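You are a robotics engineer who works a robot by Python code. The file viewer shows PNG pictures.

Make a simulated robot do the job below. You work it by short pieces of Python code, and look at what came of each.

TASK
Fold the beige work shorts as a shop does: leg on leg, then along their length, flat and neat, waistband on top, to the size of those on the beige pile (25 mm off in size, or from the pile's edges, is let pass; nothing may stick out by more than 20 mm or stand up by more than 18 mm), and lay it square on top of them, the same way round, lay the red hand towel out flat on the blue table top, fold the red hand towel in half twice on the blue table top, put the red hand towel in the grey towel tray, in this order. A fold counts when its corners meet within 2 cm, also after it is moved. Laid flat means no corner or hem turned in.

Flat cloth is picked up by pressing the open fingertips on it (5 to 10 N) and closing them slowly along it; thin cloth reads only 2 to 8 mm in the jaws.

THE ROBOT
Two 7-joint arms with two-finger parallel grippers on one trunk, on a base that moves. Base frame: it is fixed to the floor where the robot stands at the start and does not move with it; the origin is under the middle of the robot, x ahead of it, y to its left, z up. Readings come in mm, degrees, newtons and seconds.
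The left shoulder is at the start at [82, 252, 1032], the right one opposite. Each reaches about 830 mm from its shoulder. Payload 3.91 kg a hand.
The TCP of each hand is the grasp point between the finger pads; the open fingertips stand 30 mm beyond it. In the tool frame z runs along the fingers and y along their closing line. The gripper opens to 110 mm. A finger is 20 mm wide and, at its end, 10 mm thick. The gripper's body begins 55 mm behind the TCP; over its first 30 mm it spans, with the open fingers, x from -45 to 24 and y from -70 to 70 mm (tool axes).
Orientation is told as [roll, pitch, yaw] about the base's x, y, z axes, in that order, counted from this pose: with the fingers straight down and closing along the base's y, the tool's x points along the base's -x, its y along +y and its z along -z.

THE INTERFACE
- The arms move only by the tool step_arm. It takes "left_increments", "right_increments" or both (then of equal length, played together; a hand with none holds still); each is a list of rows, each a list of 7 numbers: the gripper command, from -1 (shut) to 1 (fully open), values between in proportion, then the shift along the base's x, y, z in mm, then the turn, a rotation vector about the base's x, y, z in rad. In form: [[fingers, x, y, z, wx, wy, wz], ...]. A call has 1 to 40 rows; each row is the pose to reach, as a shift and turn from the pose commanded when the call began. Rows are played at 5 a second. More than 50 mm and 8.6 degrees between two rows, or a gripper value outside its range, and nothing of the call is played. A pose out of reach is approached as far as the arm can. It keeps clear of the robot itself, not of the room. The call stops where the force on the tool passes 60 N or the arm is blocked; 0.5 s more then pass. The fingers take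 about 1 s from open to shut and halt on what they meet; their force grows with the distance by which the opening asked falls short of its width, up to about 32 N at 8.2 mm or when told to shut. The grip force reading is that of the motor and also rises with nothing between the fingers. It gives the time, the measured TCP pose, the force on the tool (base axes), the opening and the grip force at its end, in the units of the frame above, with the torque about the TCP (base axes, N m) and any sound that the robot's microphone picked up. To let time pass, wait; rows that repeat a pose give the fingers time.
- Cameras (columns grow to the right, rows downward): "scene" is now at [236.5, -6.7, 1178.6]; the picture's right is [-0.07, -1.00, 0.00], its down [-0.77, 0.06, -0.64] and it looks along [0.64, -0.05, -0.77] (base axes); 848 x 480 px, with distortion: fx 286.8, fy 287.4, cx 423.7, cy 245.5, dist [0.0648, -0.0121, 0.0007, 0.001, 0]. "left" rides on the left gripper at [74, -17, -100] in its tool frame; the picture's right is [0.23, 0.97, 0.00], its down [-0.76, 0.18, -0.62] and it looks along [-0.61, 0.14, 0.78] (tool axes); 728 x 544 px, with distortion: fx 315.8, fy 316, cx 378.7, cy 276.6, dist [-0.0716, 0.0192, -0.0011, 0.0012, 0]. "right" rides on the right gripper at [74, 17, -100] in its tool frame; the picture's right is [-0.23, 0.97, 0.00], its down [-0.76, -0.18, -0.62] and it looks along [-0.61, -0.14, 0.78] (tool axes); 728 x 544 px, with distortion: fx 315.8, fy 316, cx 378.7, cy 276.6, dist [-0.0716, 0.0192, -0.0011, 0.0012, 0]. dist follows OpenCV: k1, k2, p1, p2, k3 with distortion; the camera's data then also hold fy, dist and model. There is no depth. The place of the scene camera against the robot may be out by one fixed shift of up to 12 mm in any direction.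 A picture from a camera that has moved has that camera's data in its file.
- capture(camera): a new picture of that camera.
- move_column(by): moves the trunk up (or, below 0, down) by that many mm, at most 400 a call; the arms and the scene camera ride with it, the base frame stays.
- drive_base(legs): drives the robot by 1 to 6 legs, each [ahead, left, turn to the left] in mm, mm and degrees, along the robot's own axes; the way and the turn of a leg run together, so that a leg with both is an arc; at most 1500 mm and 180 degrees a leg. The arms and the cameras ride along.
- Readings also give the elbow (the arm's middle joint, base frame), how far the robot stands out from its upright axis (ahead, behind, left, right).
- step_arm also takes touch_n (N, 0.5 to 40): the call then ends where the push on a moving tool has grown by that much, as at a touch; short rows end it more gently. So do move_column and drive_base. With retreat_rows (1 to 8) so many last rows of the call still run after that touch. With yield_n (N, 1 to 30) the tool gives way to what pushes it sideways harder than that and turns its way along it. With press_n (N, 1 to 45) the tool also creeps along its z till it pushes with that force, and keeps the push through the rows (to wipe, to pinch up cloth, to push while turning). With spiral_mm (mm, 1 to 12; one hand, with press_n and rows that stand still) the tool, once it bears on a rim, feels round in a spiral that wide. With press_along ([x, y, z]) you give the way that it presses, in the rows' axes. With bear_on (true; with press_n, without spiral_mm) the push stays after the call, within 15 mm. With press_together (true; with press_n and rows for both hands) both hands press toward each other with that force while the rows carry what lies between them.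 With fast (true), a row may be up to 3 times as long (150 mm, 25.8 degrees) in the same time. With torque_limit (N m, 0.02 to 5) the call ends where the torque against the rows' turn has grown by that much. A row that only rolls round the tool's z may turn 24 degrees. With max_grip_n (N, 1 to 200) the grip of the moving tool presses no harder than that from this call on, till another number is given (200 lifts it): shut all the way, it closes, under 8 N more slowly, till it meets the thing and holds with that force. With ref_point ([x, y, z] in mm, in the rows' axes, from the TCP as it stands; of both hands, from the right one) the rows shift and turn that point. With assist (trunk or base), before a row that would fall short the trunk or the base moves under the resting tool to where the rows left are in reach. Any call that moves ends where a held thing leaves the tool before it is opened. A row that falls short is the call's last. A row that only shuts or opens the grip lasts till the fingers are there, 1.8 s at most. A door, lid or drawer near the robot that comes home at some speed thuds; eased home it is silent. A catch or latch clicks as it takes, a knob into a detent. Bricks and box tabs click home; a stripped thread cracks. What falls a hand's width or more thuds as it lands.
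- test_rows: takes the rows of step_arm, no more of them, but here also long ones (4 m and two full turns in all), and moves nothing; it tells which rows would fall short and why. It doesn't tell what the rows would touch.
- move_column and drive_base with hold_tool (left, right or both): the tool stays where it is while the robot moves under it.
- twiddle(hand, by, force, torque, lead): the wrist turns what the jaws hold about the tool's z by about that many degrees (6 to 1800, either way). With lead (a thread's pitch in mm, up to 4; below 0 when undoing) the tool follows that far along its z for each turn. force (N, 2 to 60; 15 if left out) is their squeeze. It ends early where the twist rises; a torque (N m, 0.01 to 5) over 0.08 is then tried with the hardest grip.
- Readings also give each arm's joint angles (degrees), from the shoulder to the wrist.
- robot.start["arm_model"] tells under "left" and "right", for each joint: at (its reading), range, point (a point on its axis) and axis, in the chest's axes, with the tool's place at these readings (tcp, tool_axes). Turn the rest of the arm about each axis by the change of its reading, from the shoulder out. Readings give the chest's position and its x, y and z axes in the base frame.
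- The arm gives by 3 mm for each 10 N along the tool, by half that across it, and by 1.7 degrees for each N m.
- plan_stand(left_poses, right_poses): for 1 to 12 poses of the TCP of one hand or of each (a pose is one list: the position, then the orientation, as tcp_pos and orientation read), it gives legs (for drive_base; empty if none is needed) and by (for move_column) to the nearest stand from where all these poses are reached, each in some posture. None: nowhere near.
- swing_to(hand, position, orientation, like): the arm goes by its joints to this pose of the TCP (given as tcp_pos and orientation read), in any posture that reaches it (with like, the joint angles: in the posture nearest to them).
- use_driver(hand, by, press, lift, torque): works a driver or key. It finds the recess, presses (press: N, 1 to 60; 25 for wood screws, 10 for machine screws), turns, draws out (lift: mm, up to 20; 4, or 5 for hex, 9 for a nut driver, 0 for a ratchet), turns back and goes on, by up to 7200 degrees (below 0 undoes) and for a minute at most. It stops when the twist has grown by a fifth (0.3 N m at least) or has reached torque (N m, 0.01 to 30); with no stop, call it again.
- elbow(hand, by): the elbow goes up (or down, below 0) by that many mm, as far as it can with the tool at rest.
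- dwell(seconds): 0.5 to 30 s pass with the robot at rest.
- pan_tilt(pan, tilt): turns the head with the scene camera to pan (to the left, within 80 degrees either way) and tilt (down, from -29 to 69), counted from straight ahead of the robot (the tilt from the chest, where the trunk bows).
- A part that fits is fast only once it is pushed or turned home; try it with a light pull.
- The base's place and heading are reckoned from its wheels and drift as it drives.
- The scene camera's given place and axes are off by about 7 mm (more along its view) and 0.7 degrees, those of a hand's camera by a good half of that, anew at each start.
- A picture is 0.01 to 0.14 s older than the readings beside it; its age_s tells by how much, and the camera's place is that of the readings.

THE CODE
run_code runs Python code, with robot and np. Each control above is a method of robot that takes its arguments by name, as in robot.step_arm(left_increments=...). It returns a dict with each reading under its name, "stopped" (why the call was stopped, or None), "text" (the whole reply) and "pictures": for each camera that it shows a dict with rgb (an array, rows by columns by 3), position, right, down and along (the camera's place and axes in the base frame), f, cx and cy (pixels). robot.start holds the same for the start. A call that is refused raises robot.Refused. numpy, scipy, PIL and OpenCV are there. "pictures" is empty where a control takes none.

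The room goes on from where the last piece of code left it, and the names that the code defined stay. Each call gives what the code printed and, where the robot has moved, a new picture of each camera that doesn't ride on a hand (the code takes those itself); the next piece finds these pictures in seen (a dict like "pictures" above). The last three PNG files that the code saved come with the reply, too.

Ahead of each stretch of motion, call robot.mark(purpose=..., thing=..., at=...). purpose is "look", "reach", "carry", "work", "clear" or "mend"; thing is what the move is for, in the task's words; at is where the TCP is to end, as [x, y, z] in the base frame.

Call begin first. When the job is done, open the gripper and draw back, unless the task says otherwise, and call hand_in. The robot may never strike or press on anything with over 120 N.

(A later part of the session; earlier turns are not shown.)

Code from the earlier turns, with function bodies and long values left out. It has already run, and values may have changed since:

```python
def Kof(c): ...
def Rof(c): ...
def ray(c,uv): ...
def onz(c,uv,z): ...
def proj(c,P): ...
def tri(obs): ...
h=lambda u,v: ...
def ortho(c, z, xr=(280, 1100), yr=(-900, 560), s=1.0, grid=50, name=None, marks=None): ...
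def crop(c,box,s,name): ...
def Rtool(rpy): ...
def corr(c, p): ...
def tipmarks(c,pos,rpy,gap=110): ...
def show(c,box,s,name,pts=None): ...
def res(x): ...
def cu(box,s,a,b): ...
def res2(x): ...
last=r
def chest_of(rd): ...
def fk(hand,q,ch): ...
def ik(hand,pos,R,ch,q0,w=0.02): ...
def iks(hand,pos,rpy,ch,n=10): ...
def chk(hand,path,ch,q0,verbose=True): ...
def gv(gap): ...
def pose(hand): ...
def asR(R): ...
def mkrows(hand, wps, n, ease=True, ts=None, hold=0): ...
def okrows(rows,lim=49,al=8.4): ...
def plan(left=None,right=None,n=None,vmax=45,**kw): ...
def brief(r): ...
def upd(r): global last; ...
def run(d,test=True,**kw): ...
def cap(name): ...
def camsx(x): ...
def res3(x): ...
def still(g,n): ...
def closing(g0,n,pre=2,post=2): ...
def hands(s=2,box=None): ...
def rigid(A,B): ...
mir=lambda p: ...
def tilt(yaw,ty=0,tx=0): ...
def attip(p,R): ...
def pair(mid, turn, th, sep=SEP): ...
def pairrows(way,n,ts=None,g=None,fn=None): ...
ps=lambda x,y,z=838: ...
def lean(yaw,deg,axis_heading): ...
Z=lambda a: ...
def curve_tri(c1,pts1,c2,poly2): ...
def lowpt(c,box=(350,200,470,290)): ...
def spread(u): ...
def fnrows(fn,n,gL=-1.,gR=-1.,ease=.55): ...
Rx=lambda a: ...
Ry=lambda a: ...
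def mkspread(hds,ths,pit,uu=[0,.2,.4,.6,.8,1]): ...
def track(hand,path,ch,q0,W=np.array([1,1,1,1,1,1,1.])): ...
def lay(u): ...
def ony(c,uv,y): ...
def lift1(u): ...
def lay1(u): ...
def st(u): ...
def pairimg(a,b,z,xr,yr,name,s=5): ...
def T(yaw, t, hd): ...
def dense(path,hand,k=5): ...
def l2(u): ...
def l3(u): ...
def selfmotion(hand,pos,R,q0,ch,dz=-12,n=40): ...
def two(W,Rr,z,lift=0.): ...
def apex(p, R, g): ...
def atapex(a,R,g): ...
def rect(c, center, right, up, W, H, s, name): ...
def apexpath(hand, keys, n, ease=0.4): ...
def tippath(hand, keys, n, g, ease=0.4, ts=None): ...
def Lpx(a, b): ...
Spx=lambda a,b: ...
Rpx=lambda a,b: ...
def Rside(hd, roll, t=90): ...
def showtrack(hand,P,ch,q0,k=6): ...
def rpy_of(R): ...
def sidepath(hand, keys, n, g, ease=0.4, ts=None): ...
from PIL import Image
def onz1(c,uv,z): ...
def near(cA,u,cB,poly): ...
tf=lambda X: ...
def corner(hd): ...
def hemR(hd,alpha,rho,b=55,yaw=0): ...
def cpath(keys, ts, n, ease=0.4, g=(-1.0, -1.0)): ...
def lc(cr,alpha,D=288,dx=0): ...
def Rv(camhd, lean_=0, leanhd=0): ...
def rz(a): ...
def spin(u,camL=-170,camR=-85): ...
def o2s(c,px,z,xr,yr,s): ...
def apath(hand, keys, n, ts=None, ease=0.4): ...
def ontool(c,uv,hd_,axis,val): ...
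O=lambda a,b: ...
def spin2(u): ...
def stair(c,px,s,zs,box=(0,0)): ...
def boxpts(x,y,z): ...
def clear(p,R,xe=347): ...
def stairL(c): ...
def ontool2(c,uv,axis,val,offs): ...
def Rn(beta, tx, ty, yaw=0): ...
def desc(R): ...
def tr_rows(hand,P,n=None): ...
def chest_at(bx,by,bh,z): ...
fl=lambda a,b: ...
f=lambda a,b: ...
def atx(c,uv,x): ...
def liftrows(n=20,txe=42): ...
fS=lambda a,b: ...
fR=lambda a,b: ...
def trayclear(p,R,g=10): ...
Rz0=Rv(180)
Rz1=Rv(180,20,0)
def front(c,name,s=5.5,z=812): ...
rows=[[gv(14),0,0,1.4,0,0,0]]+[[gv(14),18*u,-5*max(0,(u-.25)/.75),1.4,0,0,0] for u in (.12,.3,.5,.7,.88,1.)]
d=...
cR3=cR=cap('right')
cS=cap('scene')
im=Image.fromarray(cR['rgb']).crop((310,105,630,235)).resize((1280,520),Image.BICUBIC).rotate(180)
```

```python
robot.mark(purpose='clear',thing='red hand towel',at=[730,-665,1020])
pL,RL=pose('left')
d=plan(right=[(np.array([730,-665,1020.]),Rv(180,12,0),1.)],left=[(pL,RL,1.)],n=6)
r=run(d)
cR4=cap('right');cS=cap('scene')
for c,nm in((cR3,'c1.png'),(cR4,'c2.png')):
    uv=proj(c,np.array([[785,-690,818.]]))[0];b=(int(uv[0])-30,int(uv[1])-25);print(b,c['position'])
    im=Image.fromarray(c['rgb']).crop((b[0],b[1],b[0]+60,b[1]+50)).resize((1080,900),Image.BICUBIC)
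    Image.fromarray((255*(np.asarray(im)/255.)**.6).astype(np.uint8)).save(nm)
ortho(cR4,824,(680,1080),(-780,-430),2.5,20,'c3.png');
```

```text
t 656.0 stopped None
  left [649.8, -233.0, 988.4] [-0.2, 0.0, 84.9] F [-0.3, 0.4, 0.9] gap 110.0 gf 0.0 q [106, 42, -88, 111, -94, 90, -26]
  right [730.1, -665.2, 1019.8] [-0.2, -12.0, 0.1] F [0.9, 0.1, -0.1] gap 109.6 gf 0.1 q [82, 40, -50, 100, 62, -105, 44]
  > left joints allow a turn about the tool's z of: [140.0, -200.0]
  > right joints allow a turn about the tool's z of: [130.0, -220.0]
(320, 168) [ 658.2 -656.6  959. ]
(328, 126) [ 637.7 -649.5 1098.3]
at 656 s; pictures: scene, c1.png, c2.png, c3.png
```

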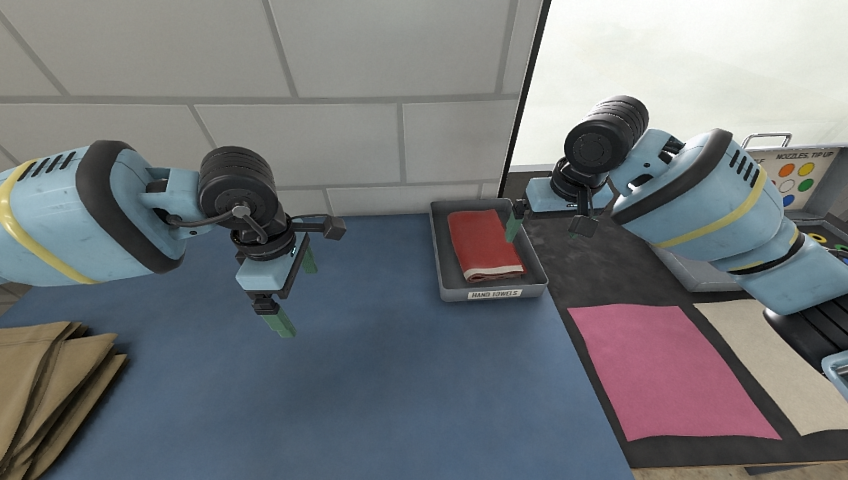

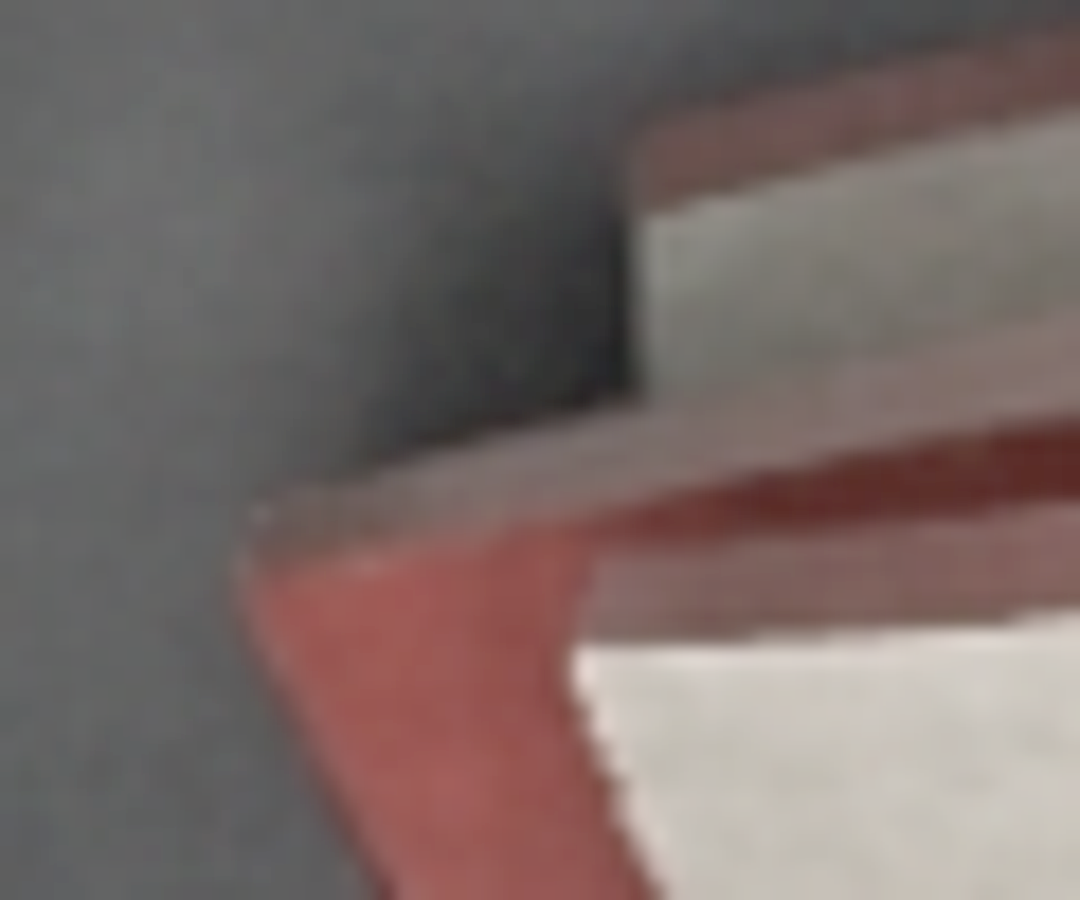

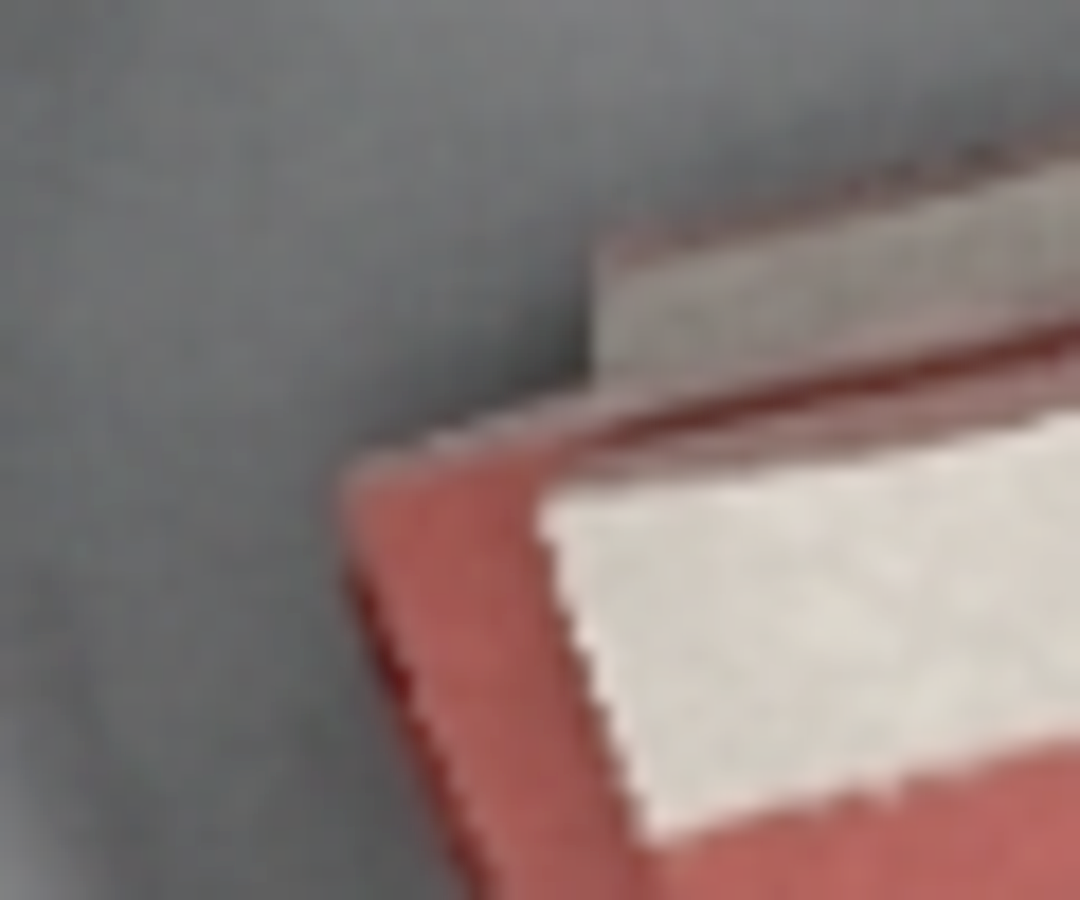

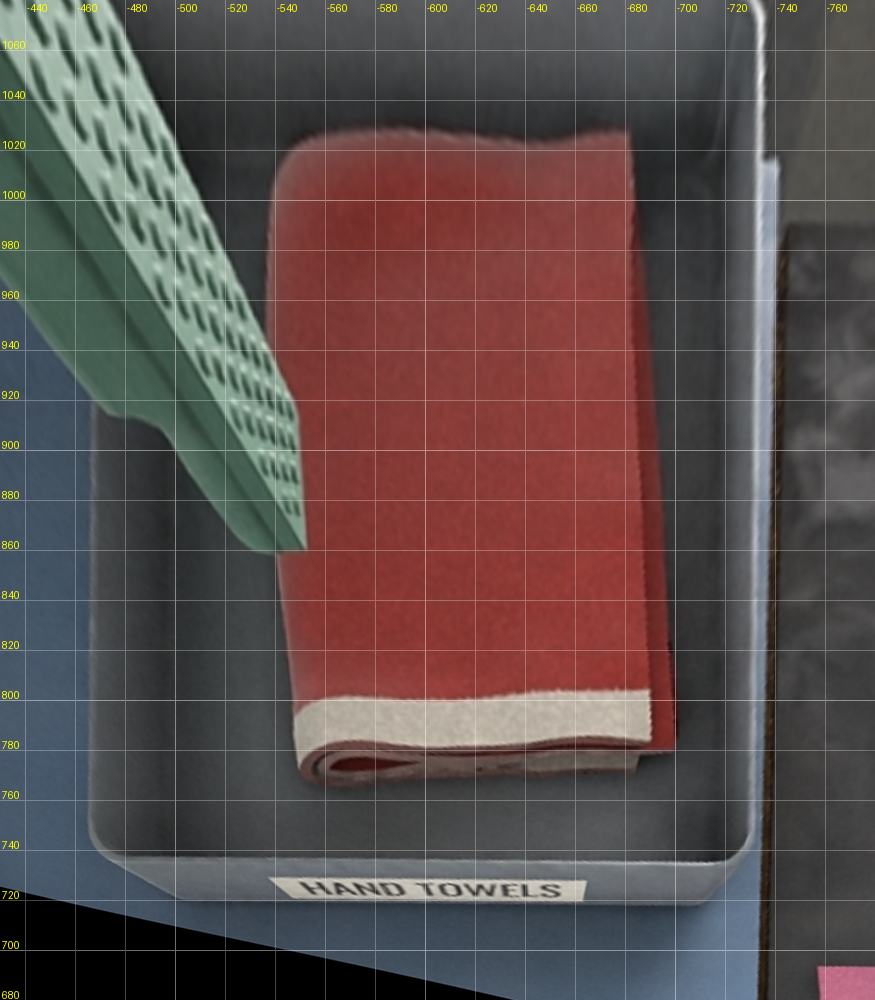

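```python
b3=(320,168);b4=(328,126)
C={}
for nm,a,b in [('tw',(572,650),(538,500)),('tr',(245,590),(340,488)),('bw',(640,218),(597,280))]:
    C[nm],e=tri([(cR3,cu(b3,18,*a)),(cR4,cu(b4,18,*b))]);print(nm,C[nm],e)
ks=list(C);print([(a,b,round(float(np.linalg.norm((C[a]-C[b])[:2])),1),round(float(np.linalg.norm(C[a]-C[b])),1)) for i,a in enumerate(ks) for b in ks[i+1:]])
for q in [(340,560),(400,740),(470,900)]: print(q,[onz1(cR4,cu(b4,18,*q),z).round(1).tolist() for z in (814,817,820)])
ims=[np.asarray(robot.capture(camera='right')['pictures']['right']['rgb'],float) for _ in range(8)]
m=np.mean(ims,0)
im=Image.fromarray(m.astype(np.uint8)).crop((325,130,395,230)).resize((840,1200),Image.BICUBIC)
Image.fromarray((255*np.clip(np.asarray(im)/200.,0,1)**.6).astype(np.uint8)).save('c1.png')
im=Image.fromarray(cR3['rgb']).crop((315,175,395,275)).resize((960,1200),Image.BICUBIC)
Image.fromarray((255*np.clip(np.asarray(im)/200.,0,1)**.6).astype(np.uint8)).save('c2.png')
```

```text
tw [ 778.4 -688.6  833.5] [0.3, 0.3]
tr [ 778.3 -699.   827.9] [0.3, 0.3]
bw [ 774.9 -684.8  819.3] [0.1, 0.1]
[('tw', 'tr', 10.4, 11.8), ('tw', 'bw', 5.2, 15.2), ('tr', 'bw', 14.6, 17.0)]
(340, 560) [[789.4, -703.1, 814.0], [787.8, -702.5, 817.0], [786.2, -702.0, 820.0]]
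(400, 740) [[800.6, -703.1, 814.0], [798.9, -702.5, 817.0], [797.2, -702.0, 820.0]]
(470, 900) [[811.4, -702.1, 814.0], [809.5, -701.6, 817.0], [807.7, -701.0, 820.0]]
at 656 s; pictures: c1.png, c2.png
```

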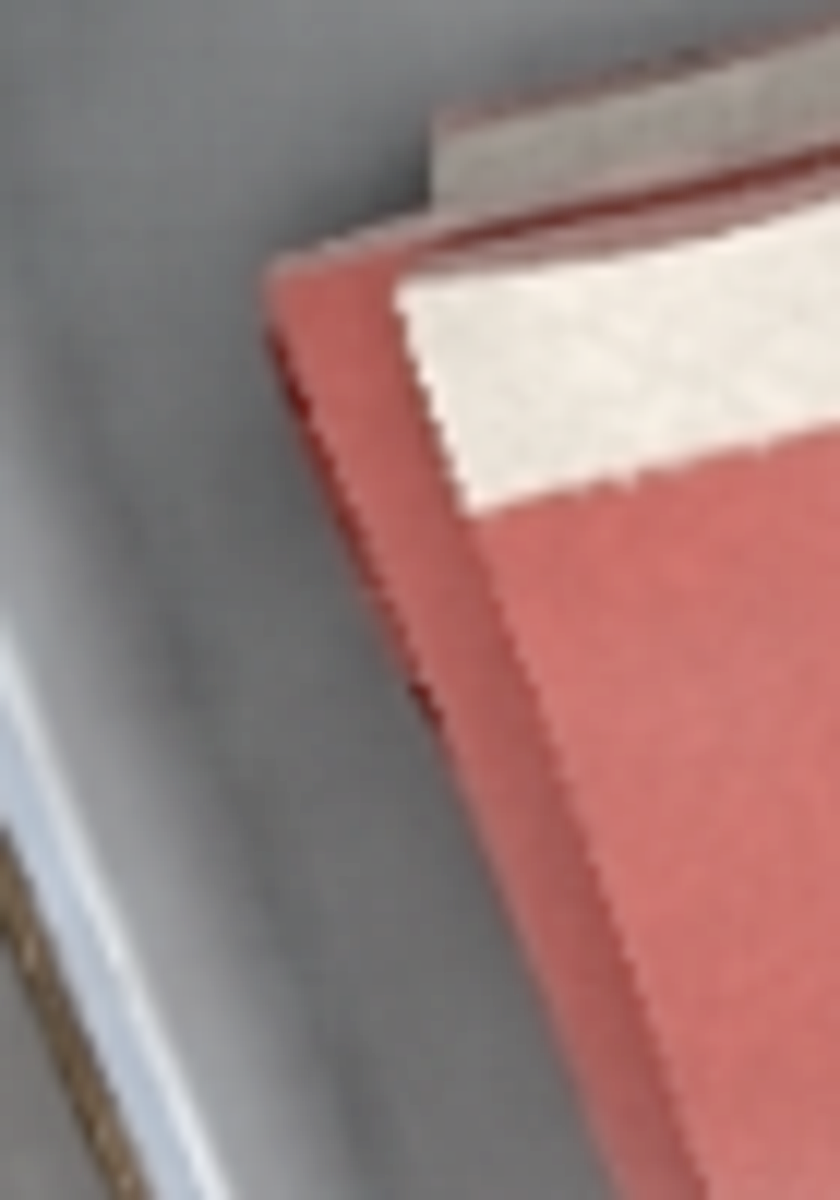

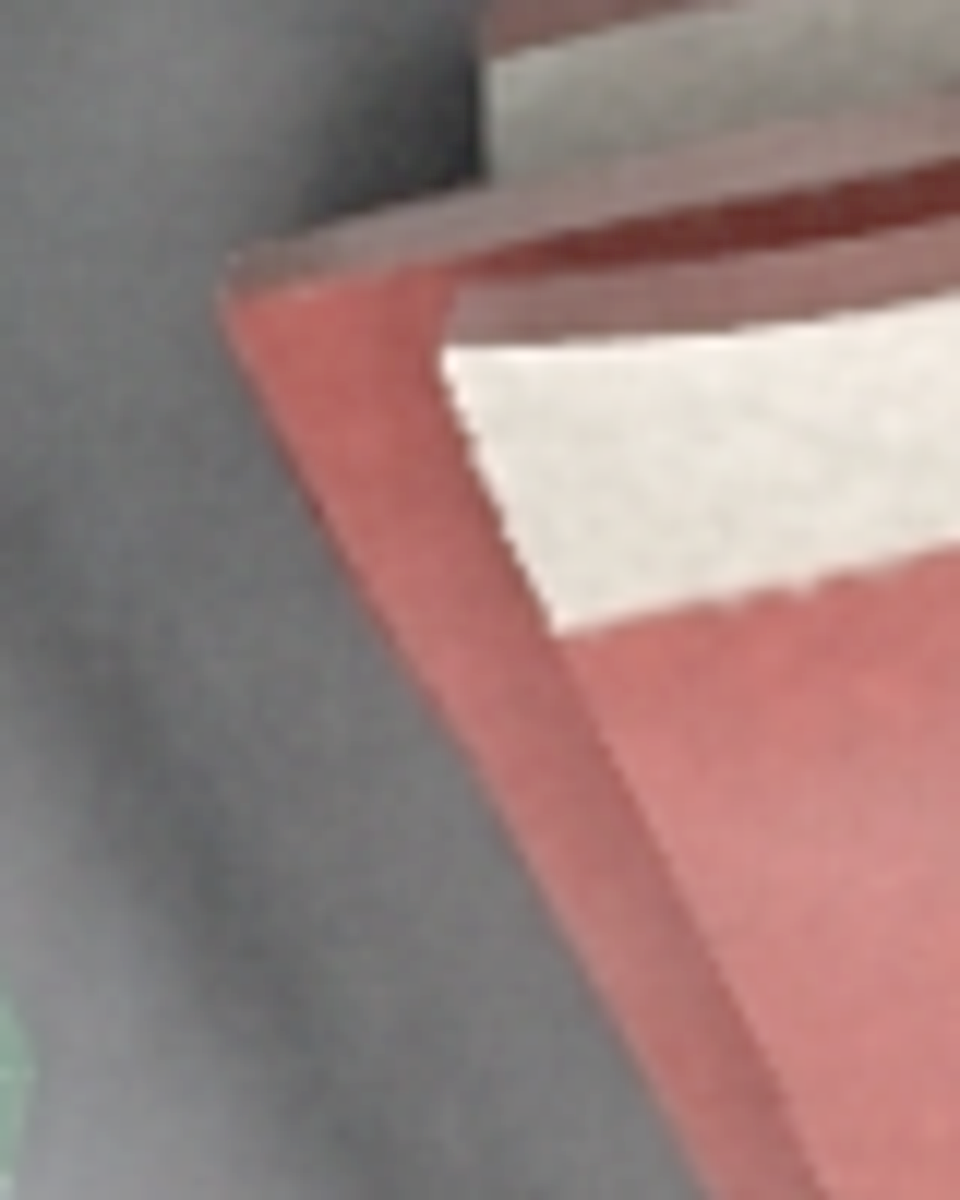

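```python
c=dict(cR4);c['rgb']=(255*np.clip(m/200.,0,1)**.6).astype(np.uint8)
ortho(c,808,(720,880),(-790,-650),6.5,10,'c1.png');ortho(c,853,(700,860),(-790,-650),6.5,10,'c2.png')
c=dict(cR3);c['rgb']=(255*np.clip(cR3['rgb']/200.,0,1)**.6).astype(np.uint8)
ortho(c,853,(700,860),(-790,-650),6.5,10,'c3.png');
```

```text
at 656 s; pictures: c1.png, c2.png, c3.png
```

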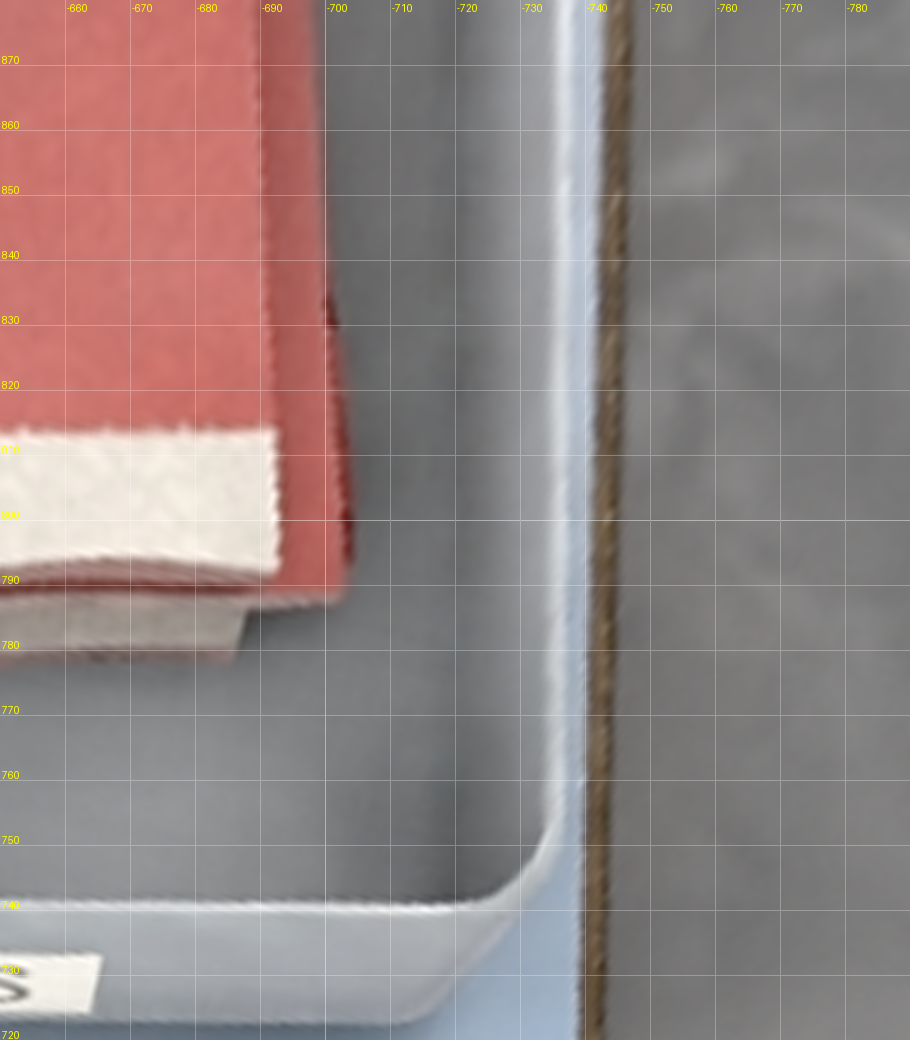

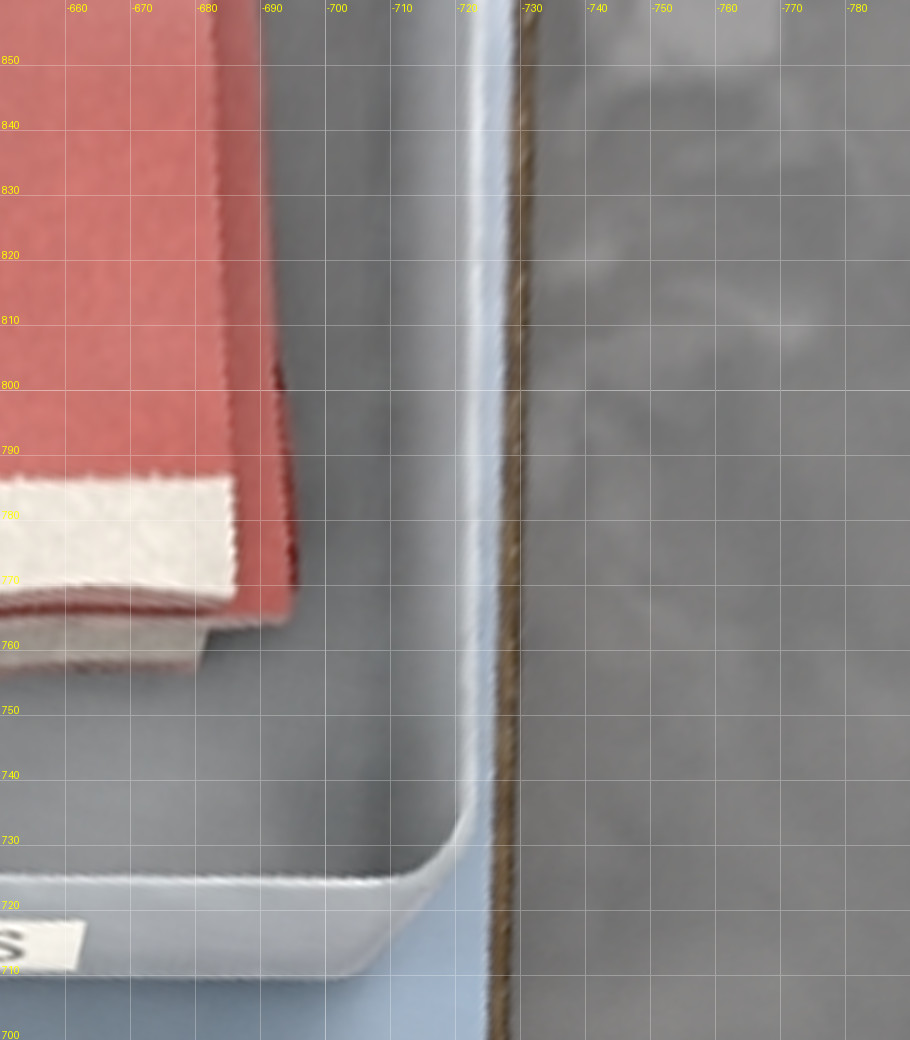

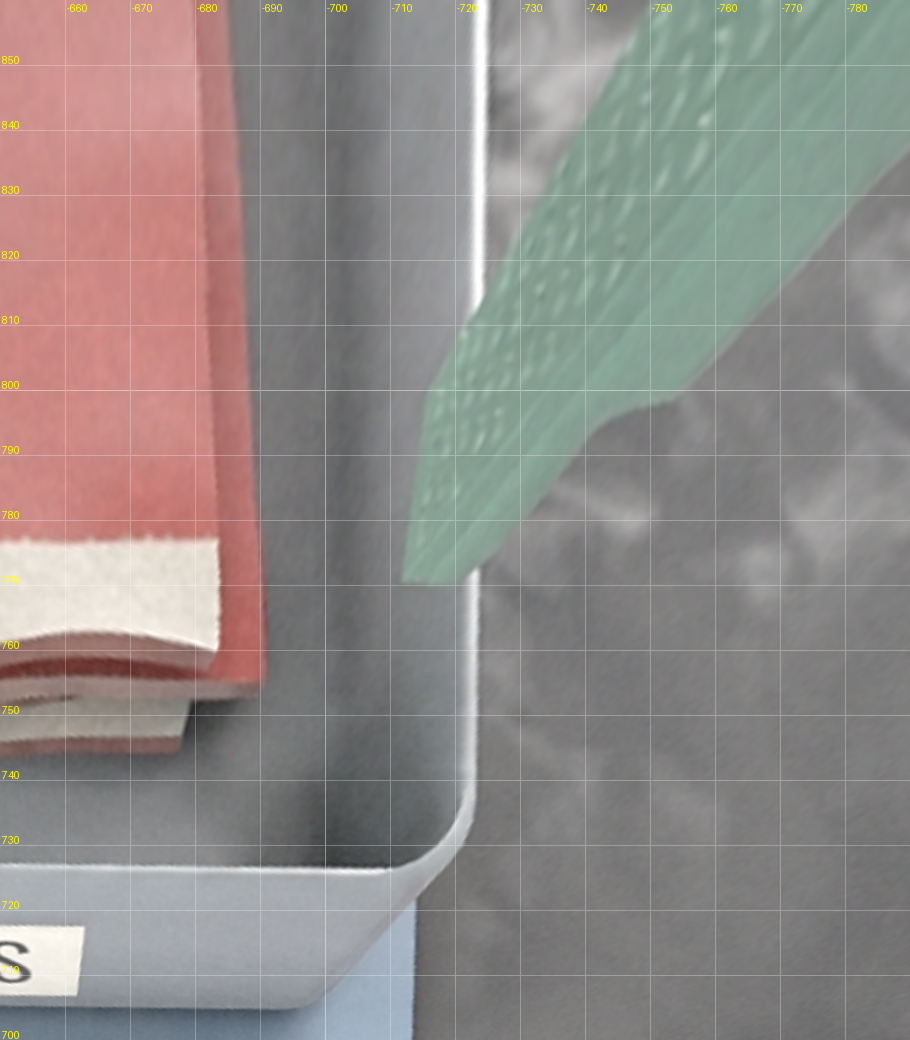

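```python
robot.mark(purpose='mend',thing='red hand towel',at=[792,-740,841])
d=plan(right=[(np.array([792,-740.3,892.]),Rz0,gv(48))],n=7)
r=run(d)
cR5=cR=cap('right');p,R=pose('right');gg=last['right_finger_gap']
pts=np.array([[p[0]+sx*9.5,p[1]+gg/2+t,812.] for sx in(-1,1) for t in (0,11)])
c=dict(cR);c['rgb']=(255*np.clip(cR['rgb']/200.,0,1)**.6).astype(np.uint8)
ortho(c,815,(740,860),(-770,-650),8,10,'c1.png',marks=pts);ortho(c,853,(740,860),(-770,-650),8,10,'c2.png',marks=pts)
print(cR['position'])
```

```text
t 657.8 stopped None
  left [649.9, -233.0, 988.4] [-0.2, 0.0, 84.9] F [-0.5, 0.2, 0.8] gap 110.0 gf 0.1 q [106, 42, -88, 111, -93, 90, -25]
  right [791.8, -740.1, 891.9] [0.1, -0.2, 0.0] F [0.8, 0.0, 0.0] gap 48.2 gf 0.0 q [82, 34, -58, 64, 63, -93, 21]
  > right joints allow a turn about the tool's z of: [200.0, -190.0]
Traceback (most recent call last):
  File "code332", line 7, in <module>
    ortho(c,815,(740,860),(-770,-650),8,10,'c1.png',marks=pts);ortho(c,853,(740,860),(-770,-650),8,10,'c2.png',marks=pts)
    ~~~~~^^^^^^^^^^^^^^^^^^^^^^^^^^^^^^^^^^^^^^^^^^^^^^^^^^^^^
  File "code4", line 17, in ortho
    for m in (marks or []):
              ^^^^^^^^^^^
ValueError: The truth value of an array with more than one element is ambiguous. Use a.any() or a.all()
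at 658 s; pictures: scene
```

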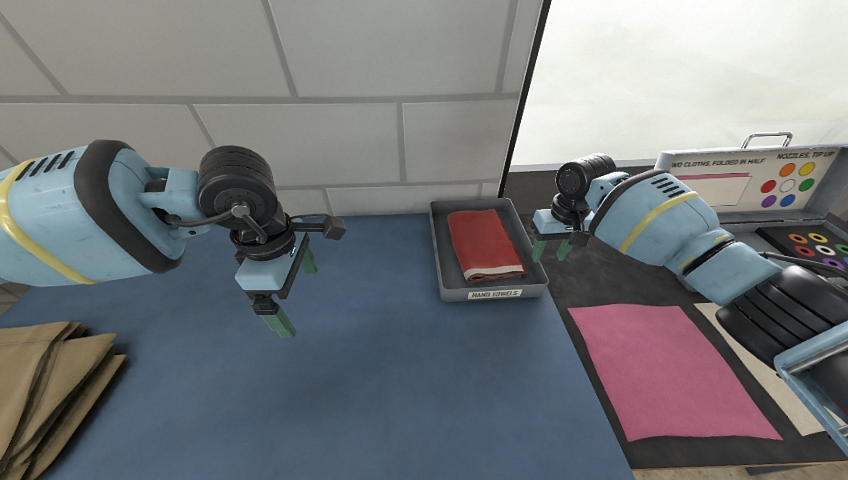

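```python
ortho(c,815,(740,860),(-770,-650),8,10,'c1.png',marks=pts.tolist());ortho(c,853,(740,860),(-770,-650),8,10,'c2.png',marks=pts.tolist())
uv=proj(cR,np.array([[787,-695,818.]]))[0];b5=(int(uv[0])-40,int(uv[1])-35);print(b5,cR['position'])
show(c,(b5[0],b5[1],b5[0]+80,b5[1]+80),14,'c3.png')
```

```text
(419, 132) [ 717.6 -724.5  987.6]
at 658 s; pictures: c1.png, c2.png, c3.png
```

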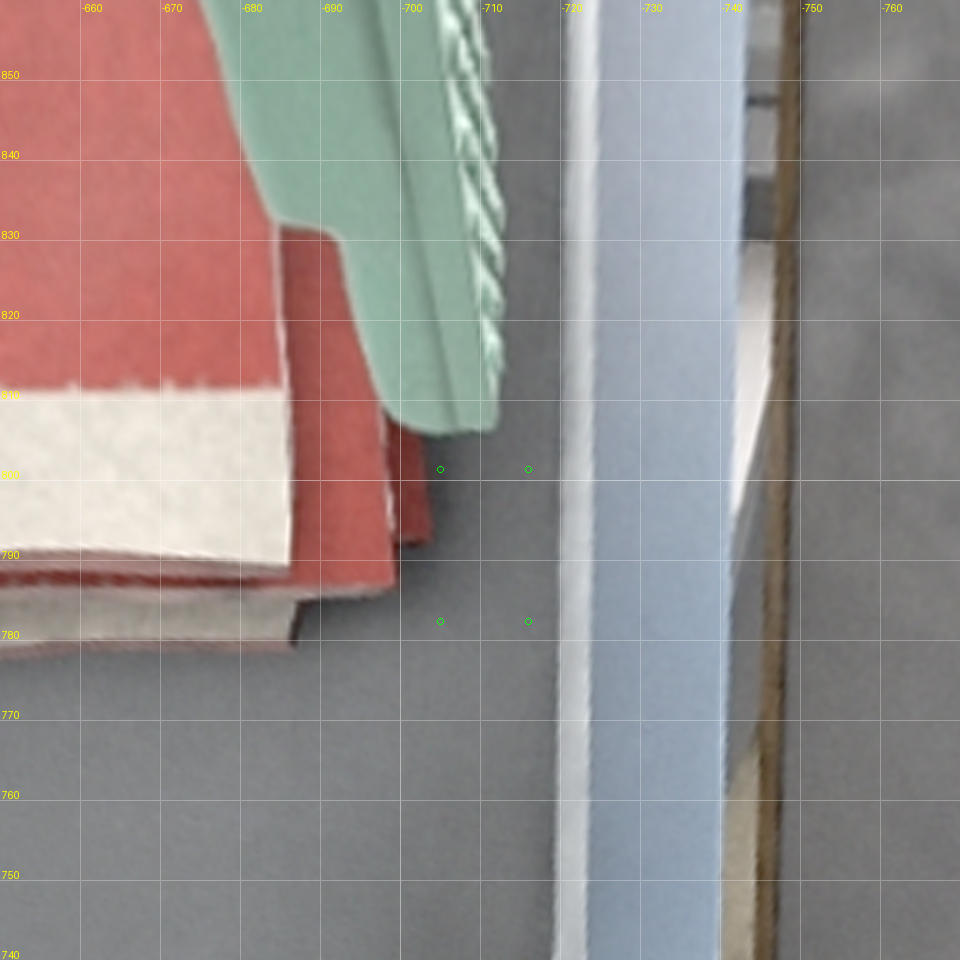

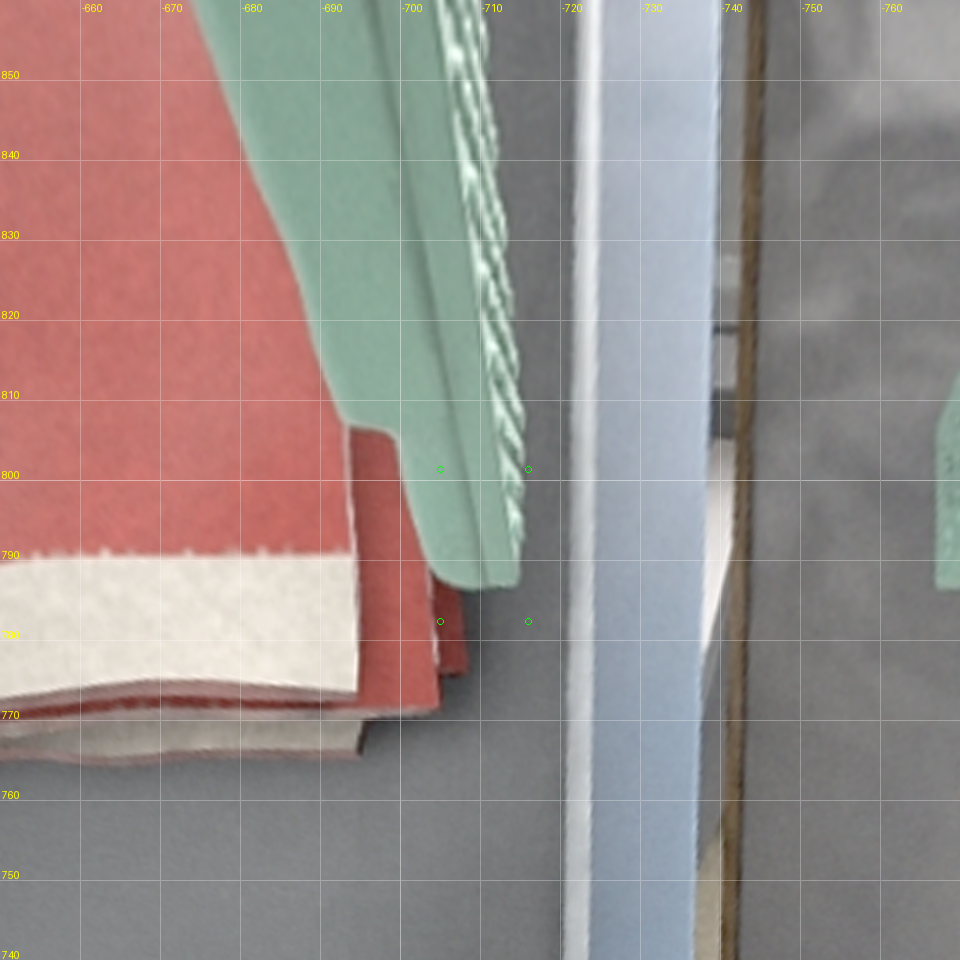

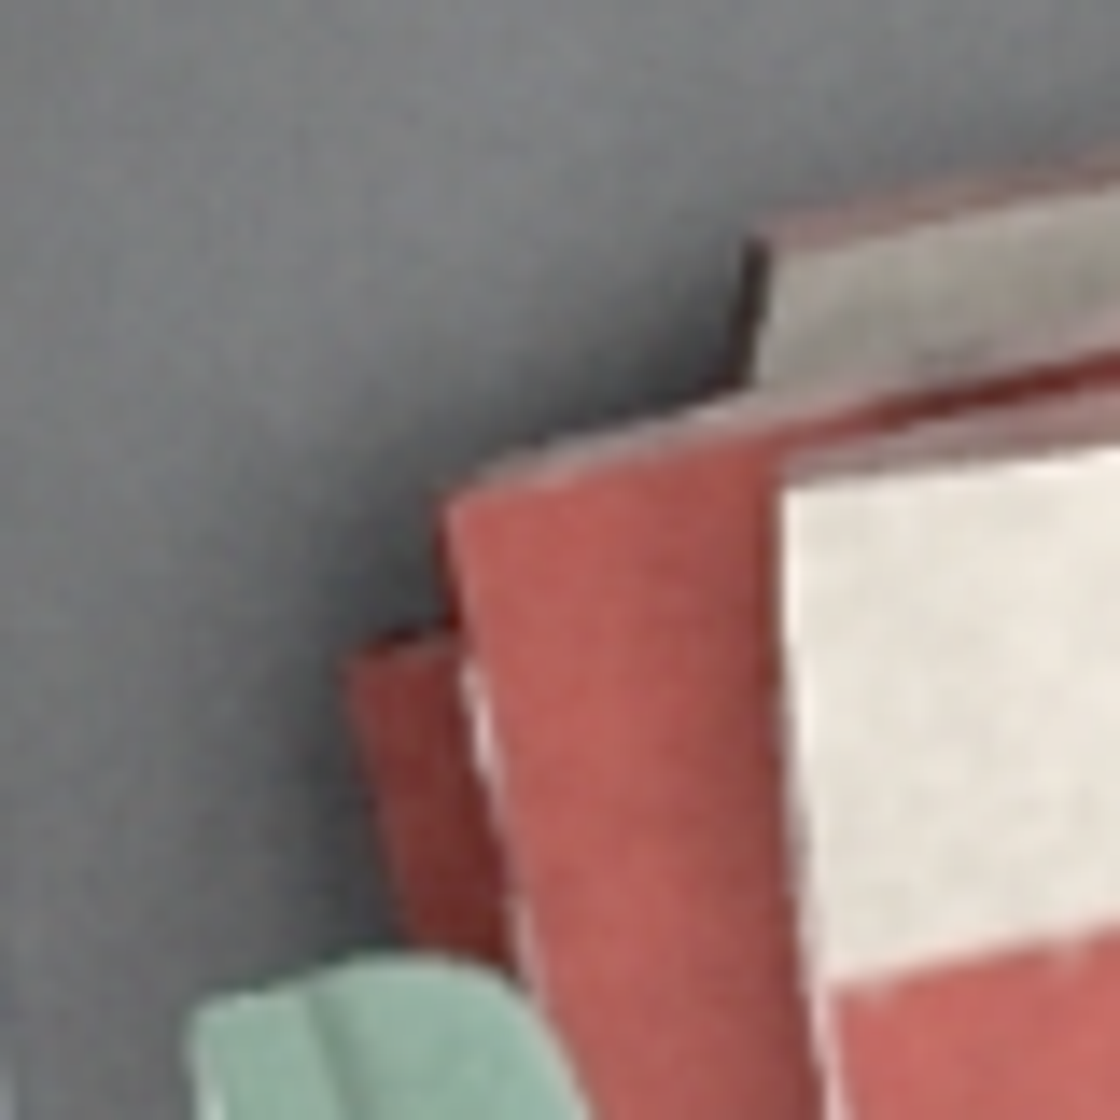

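```python
g48=gv(48)
d=plan(right=[(np.array([796,-741.,868.]),Rz0,g48),(np.array([797,-741.,850.]),Rz0,g48)],n=4)
r=run(d)
pR,RR=pose('right')
dz=840.4-pR[2]
rows=[[g48,0,0,dz*u,0,0,0] for u in (.4,.75,1.)]+[[g48,-8*u,17*u,dz,0,0,0] for u in (.1,.27,.47,.67,.86,1.)]
r=run({'right_increments':rows},touch_n=1.8)
cR=cap('right')
def gam(c0):
    c=dict(c0);c['rgb']=(255*np.clip(c0['rgb']/200.,0,1)**.6).astype(np.uint8);return c
ortho(gam(cR),815,(740,860),(-740,-520),5,10,'c1.png');show(gam(cR),(250,100,728,400),2.5,'c2.png')
```

```text
t 658.9 stopped None
  left [649.9, -233.0, 988.4] [-0.1, 0.0, 84.9] F [-0.7, 0.6, 0.8] gap 110.0 gf 0.1 q [106, 42, -88, 111, -93, 90, -25]
  right [797.0, -741.3, 849.4] [-0.2, 0.1, -0.2] F [0.6, 0.1, 0.0] gap 48.2 gf 0.2 q [80, 31, -58, 57, 61, -88, 18]
  > right joints allow a turn about the tool's z of: [160.0, -190.0]
t 661.0 stopped None
  left [649.9, -233.0, 988.3] [-0.1, 0.0, 84.9] F [-0.7, 0.5, 0.9] gap 110.0 gf 0.0 q [106, 42, -88, 111, -93, 90, -25]
  right [789.2, -724.5, 841.0] [-0.3, 0.1, -0.2] F [0.8, -0.3, -0.2] gap 48.2 gf 0.0 q [78, 31, -59, 60, 60, -88, 21]
  > right joints allow a turn about the tool's z of: [200.0, -190.0]
at 661 s; pictures: scene, c1.png, c2.png
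```

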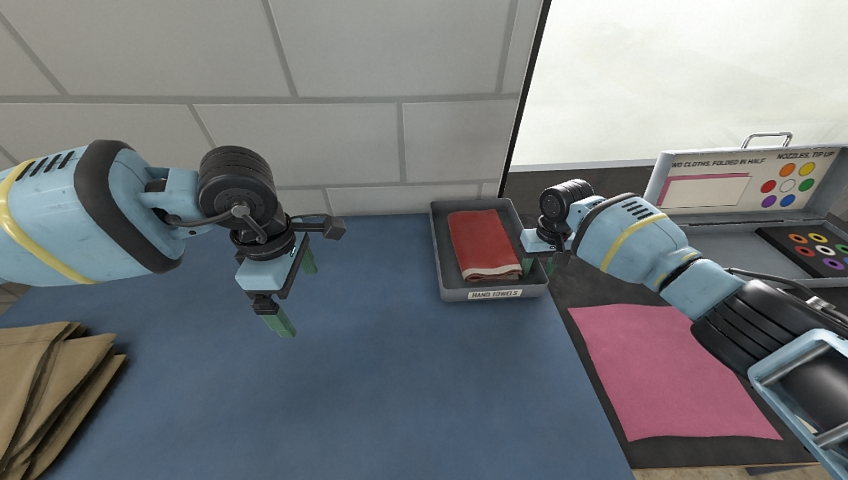

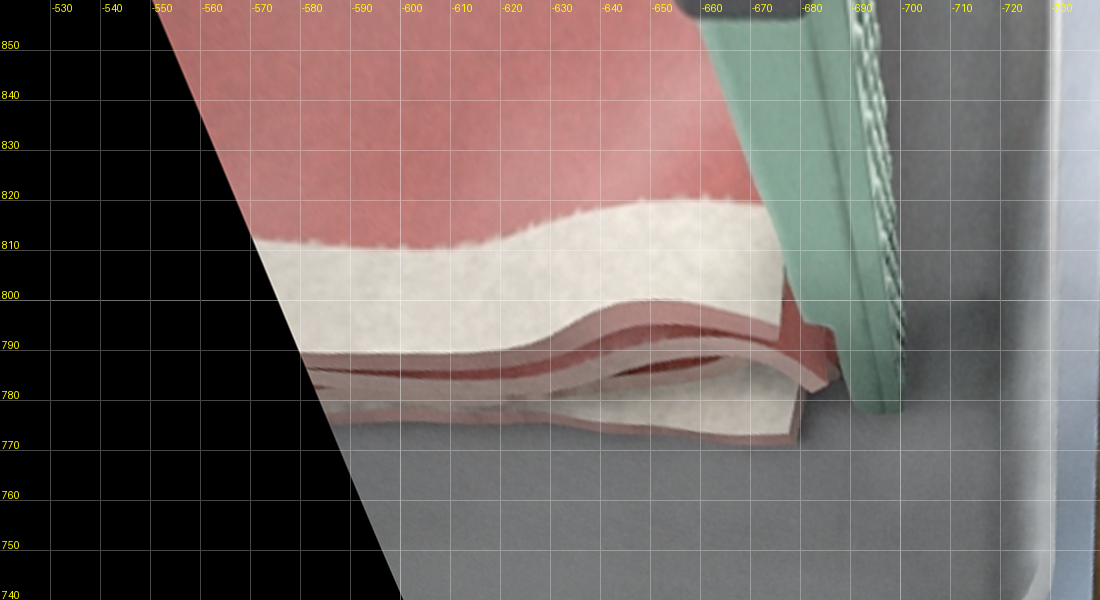

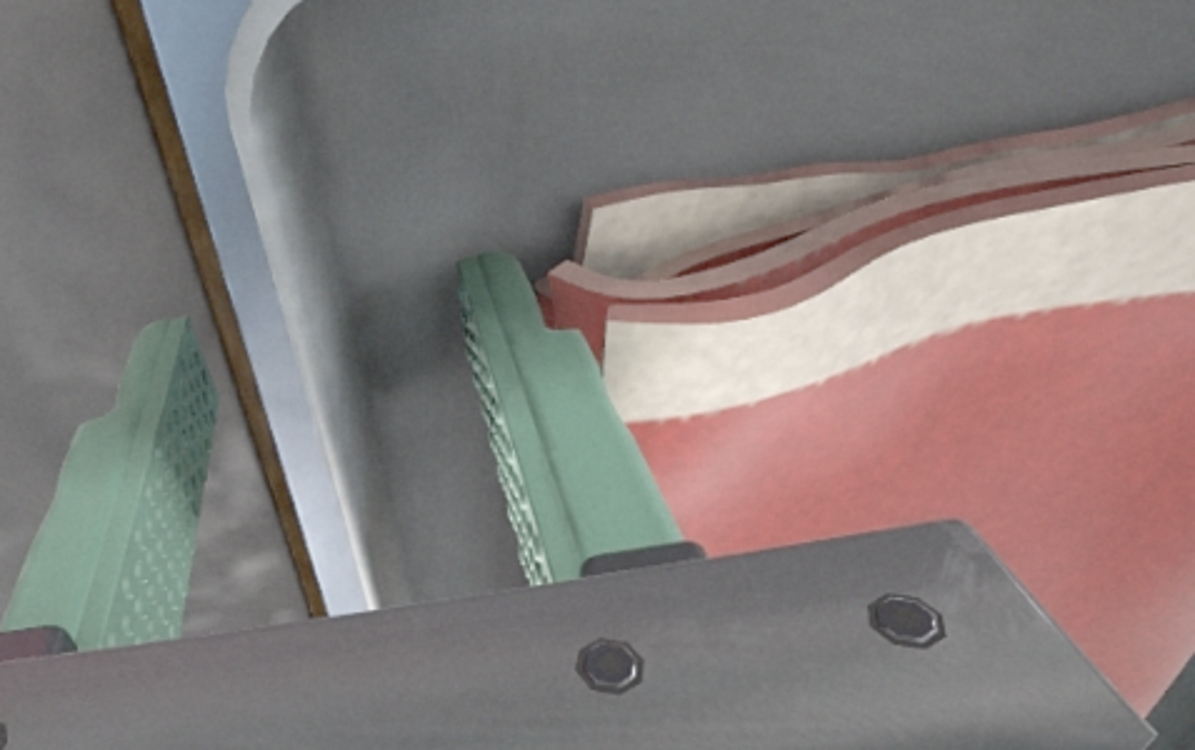

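```python
robot.mark(purpose='clear',thing='red hand towel',at=[785,-735,892])
d=plan(right=[(np.array([789,-734,844.]),Rz0,g48),(np.array([787,-737,864.]),Rz0,g48),(np.array([785,-738,892.]),Rz0,gv(56))],n=7,ts=[.4,.7,1])
r=run(d)
cR6=cR=cap('right')
ortho(gam(cR),815,(740,860),(-740,-590),7.5,10,'c1.png');show(gam(cR),(380,80,728,280),3.4,'c2.png');print(cR['position'])
```

```text
t 662.8 stopped None
  left [649.8, -232.9, 988.3] [-0.1, 0.0, 84.9] F [-0.2, 0.7, 0.9] gap 110.0 gf 0.1 q [106, 42, -88, 111, -93, 90, -26]
  right [784.5, -737.8, 892.3] [0.1, 0.0, 0.3] F [0.8, 0.1, -0.3] gap 56.0 gf 0.0 q [81, 35, -58, 66, 63, -93, 22]
  > right joints allow a turn about the tool's z of: [200.0, -190.0]
[ 710.4 -722.9  988.4]
at 663 s; pictures: scene, c1.png, c2.png
```

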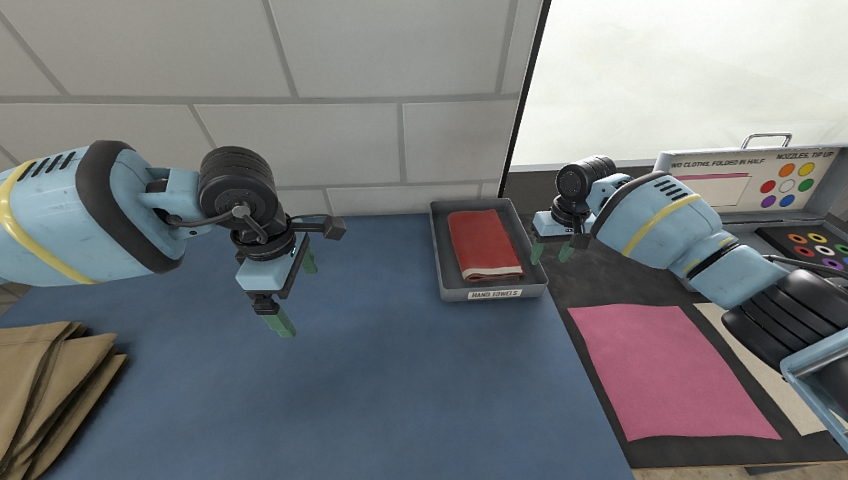

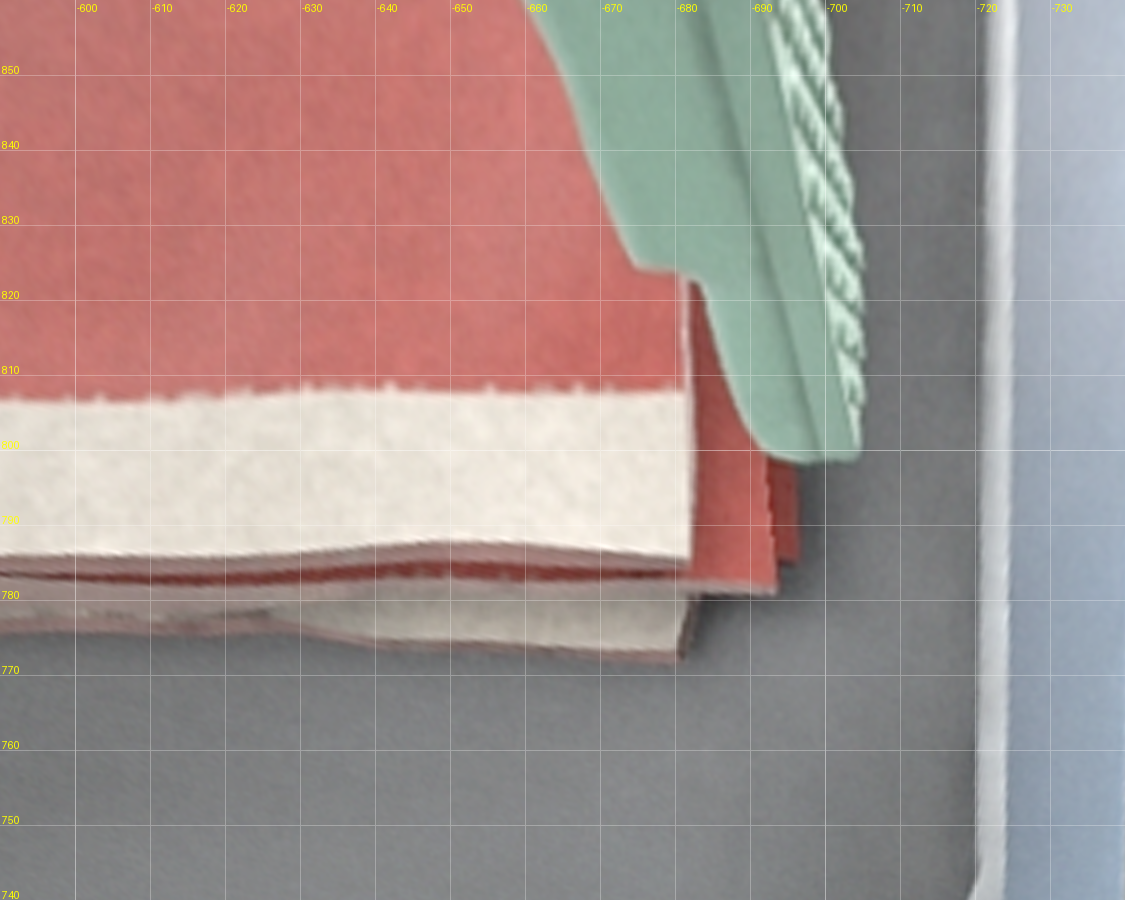

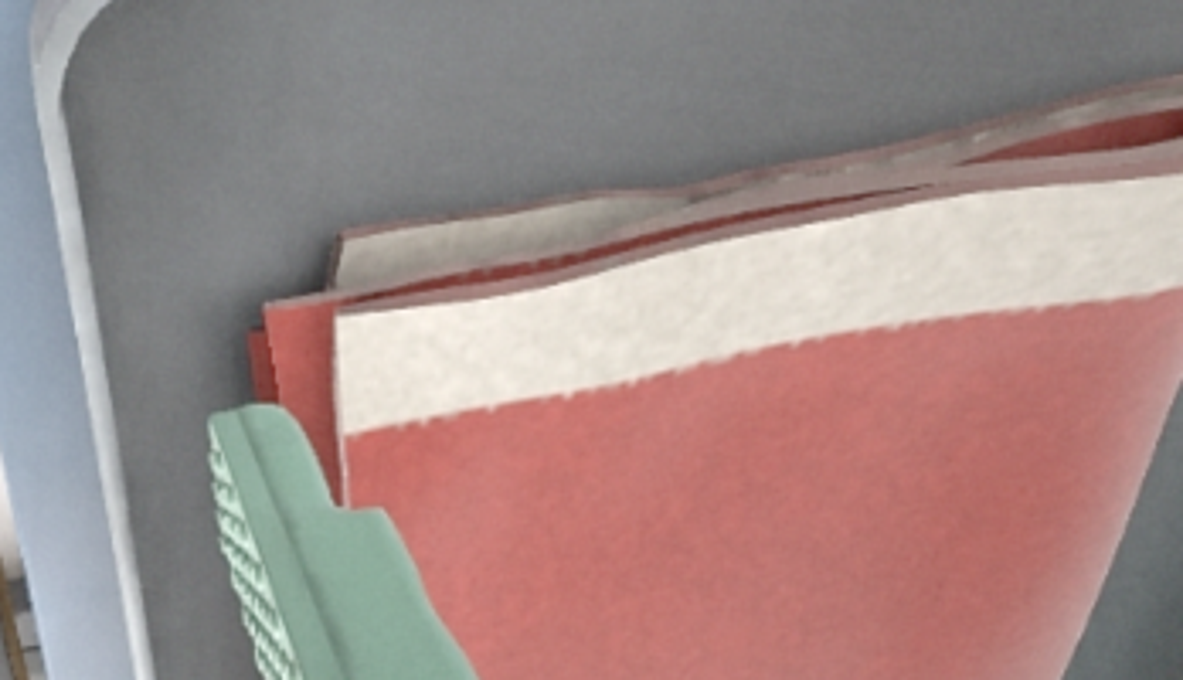

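```python
c=cap('right')
print(c['position'])
```

```text
[ 710.4 -722.9  988.4]
at 663 s; pictures: none, as the robot has not moved
```

```python
cS1=c
Image.fromarray(gam(c)['rgb']).resize((1456,1088),Image.BICUBIC).save('a.png')
ortho(gam(c),815,xr=(720,860),yr=(-740,-630),s=8,grid=10,name='b.png')
cs=cap('scene')
Image.fromarray(cs['rgb']).resize((1696,960),Image.BICUBIC).save('c.png')
```

```text
at 663 s; pictures: a.png, b.png, c.png
```

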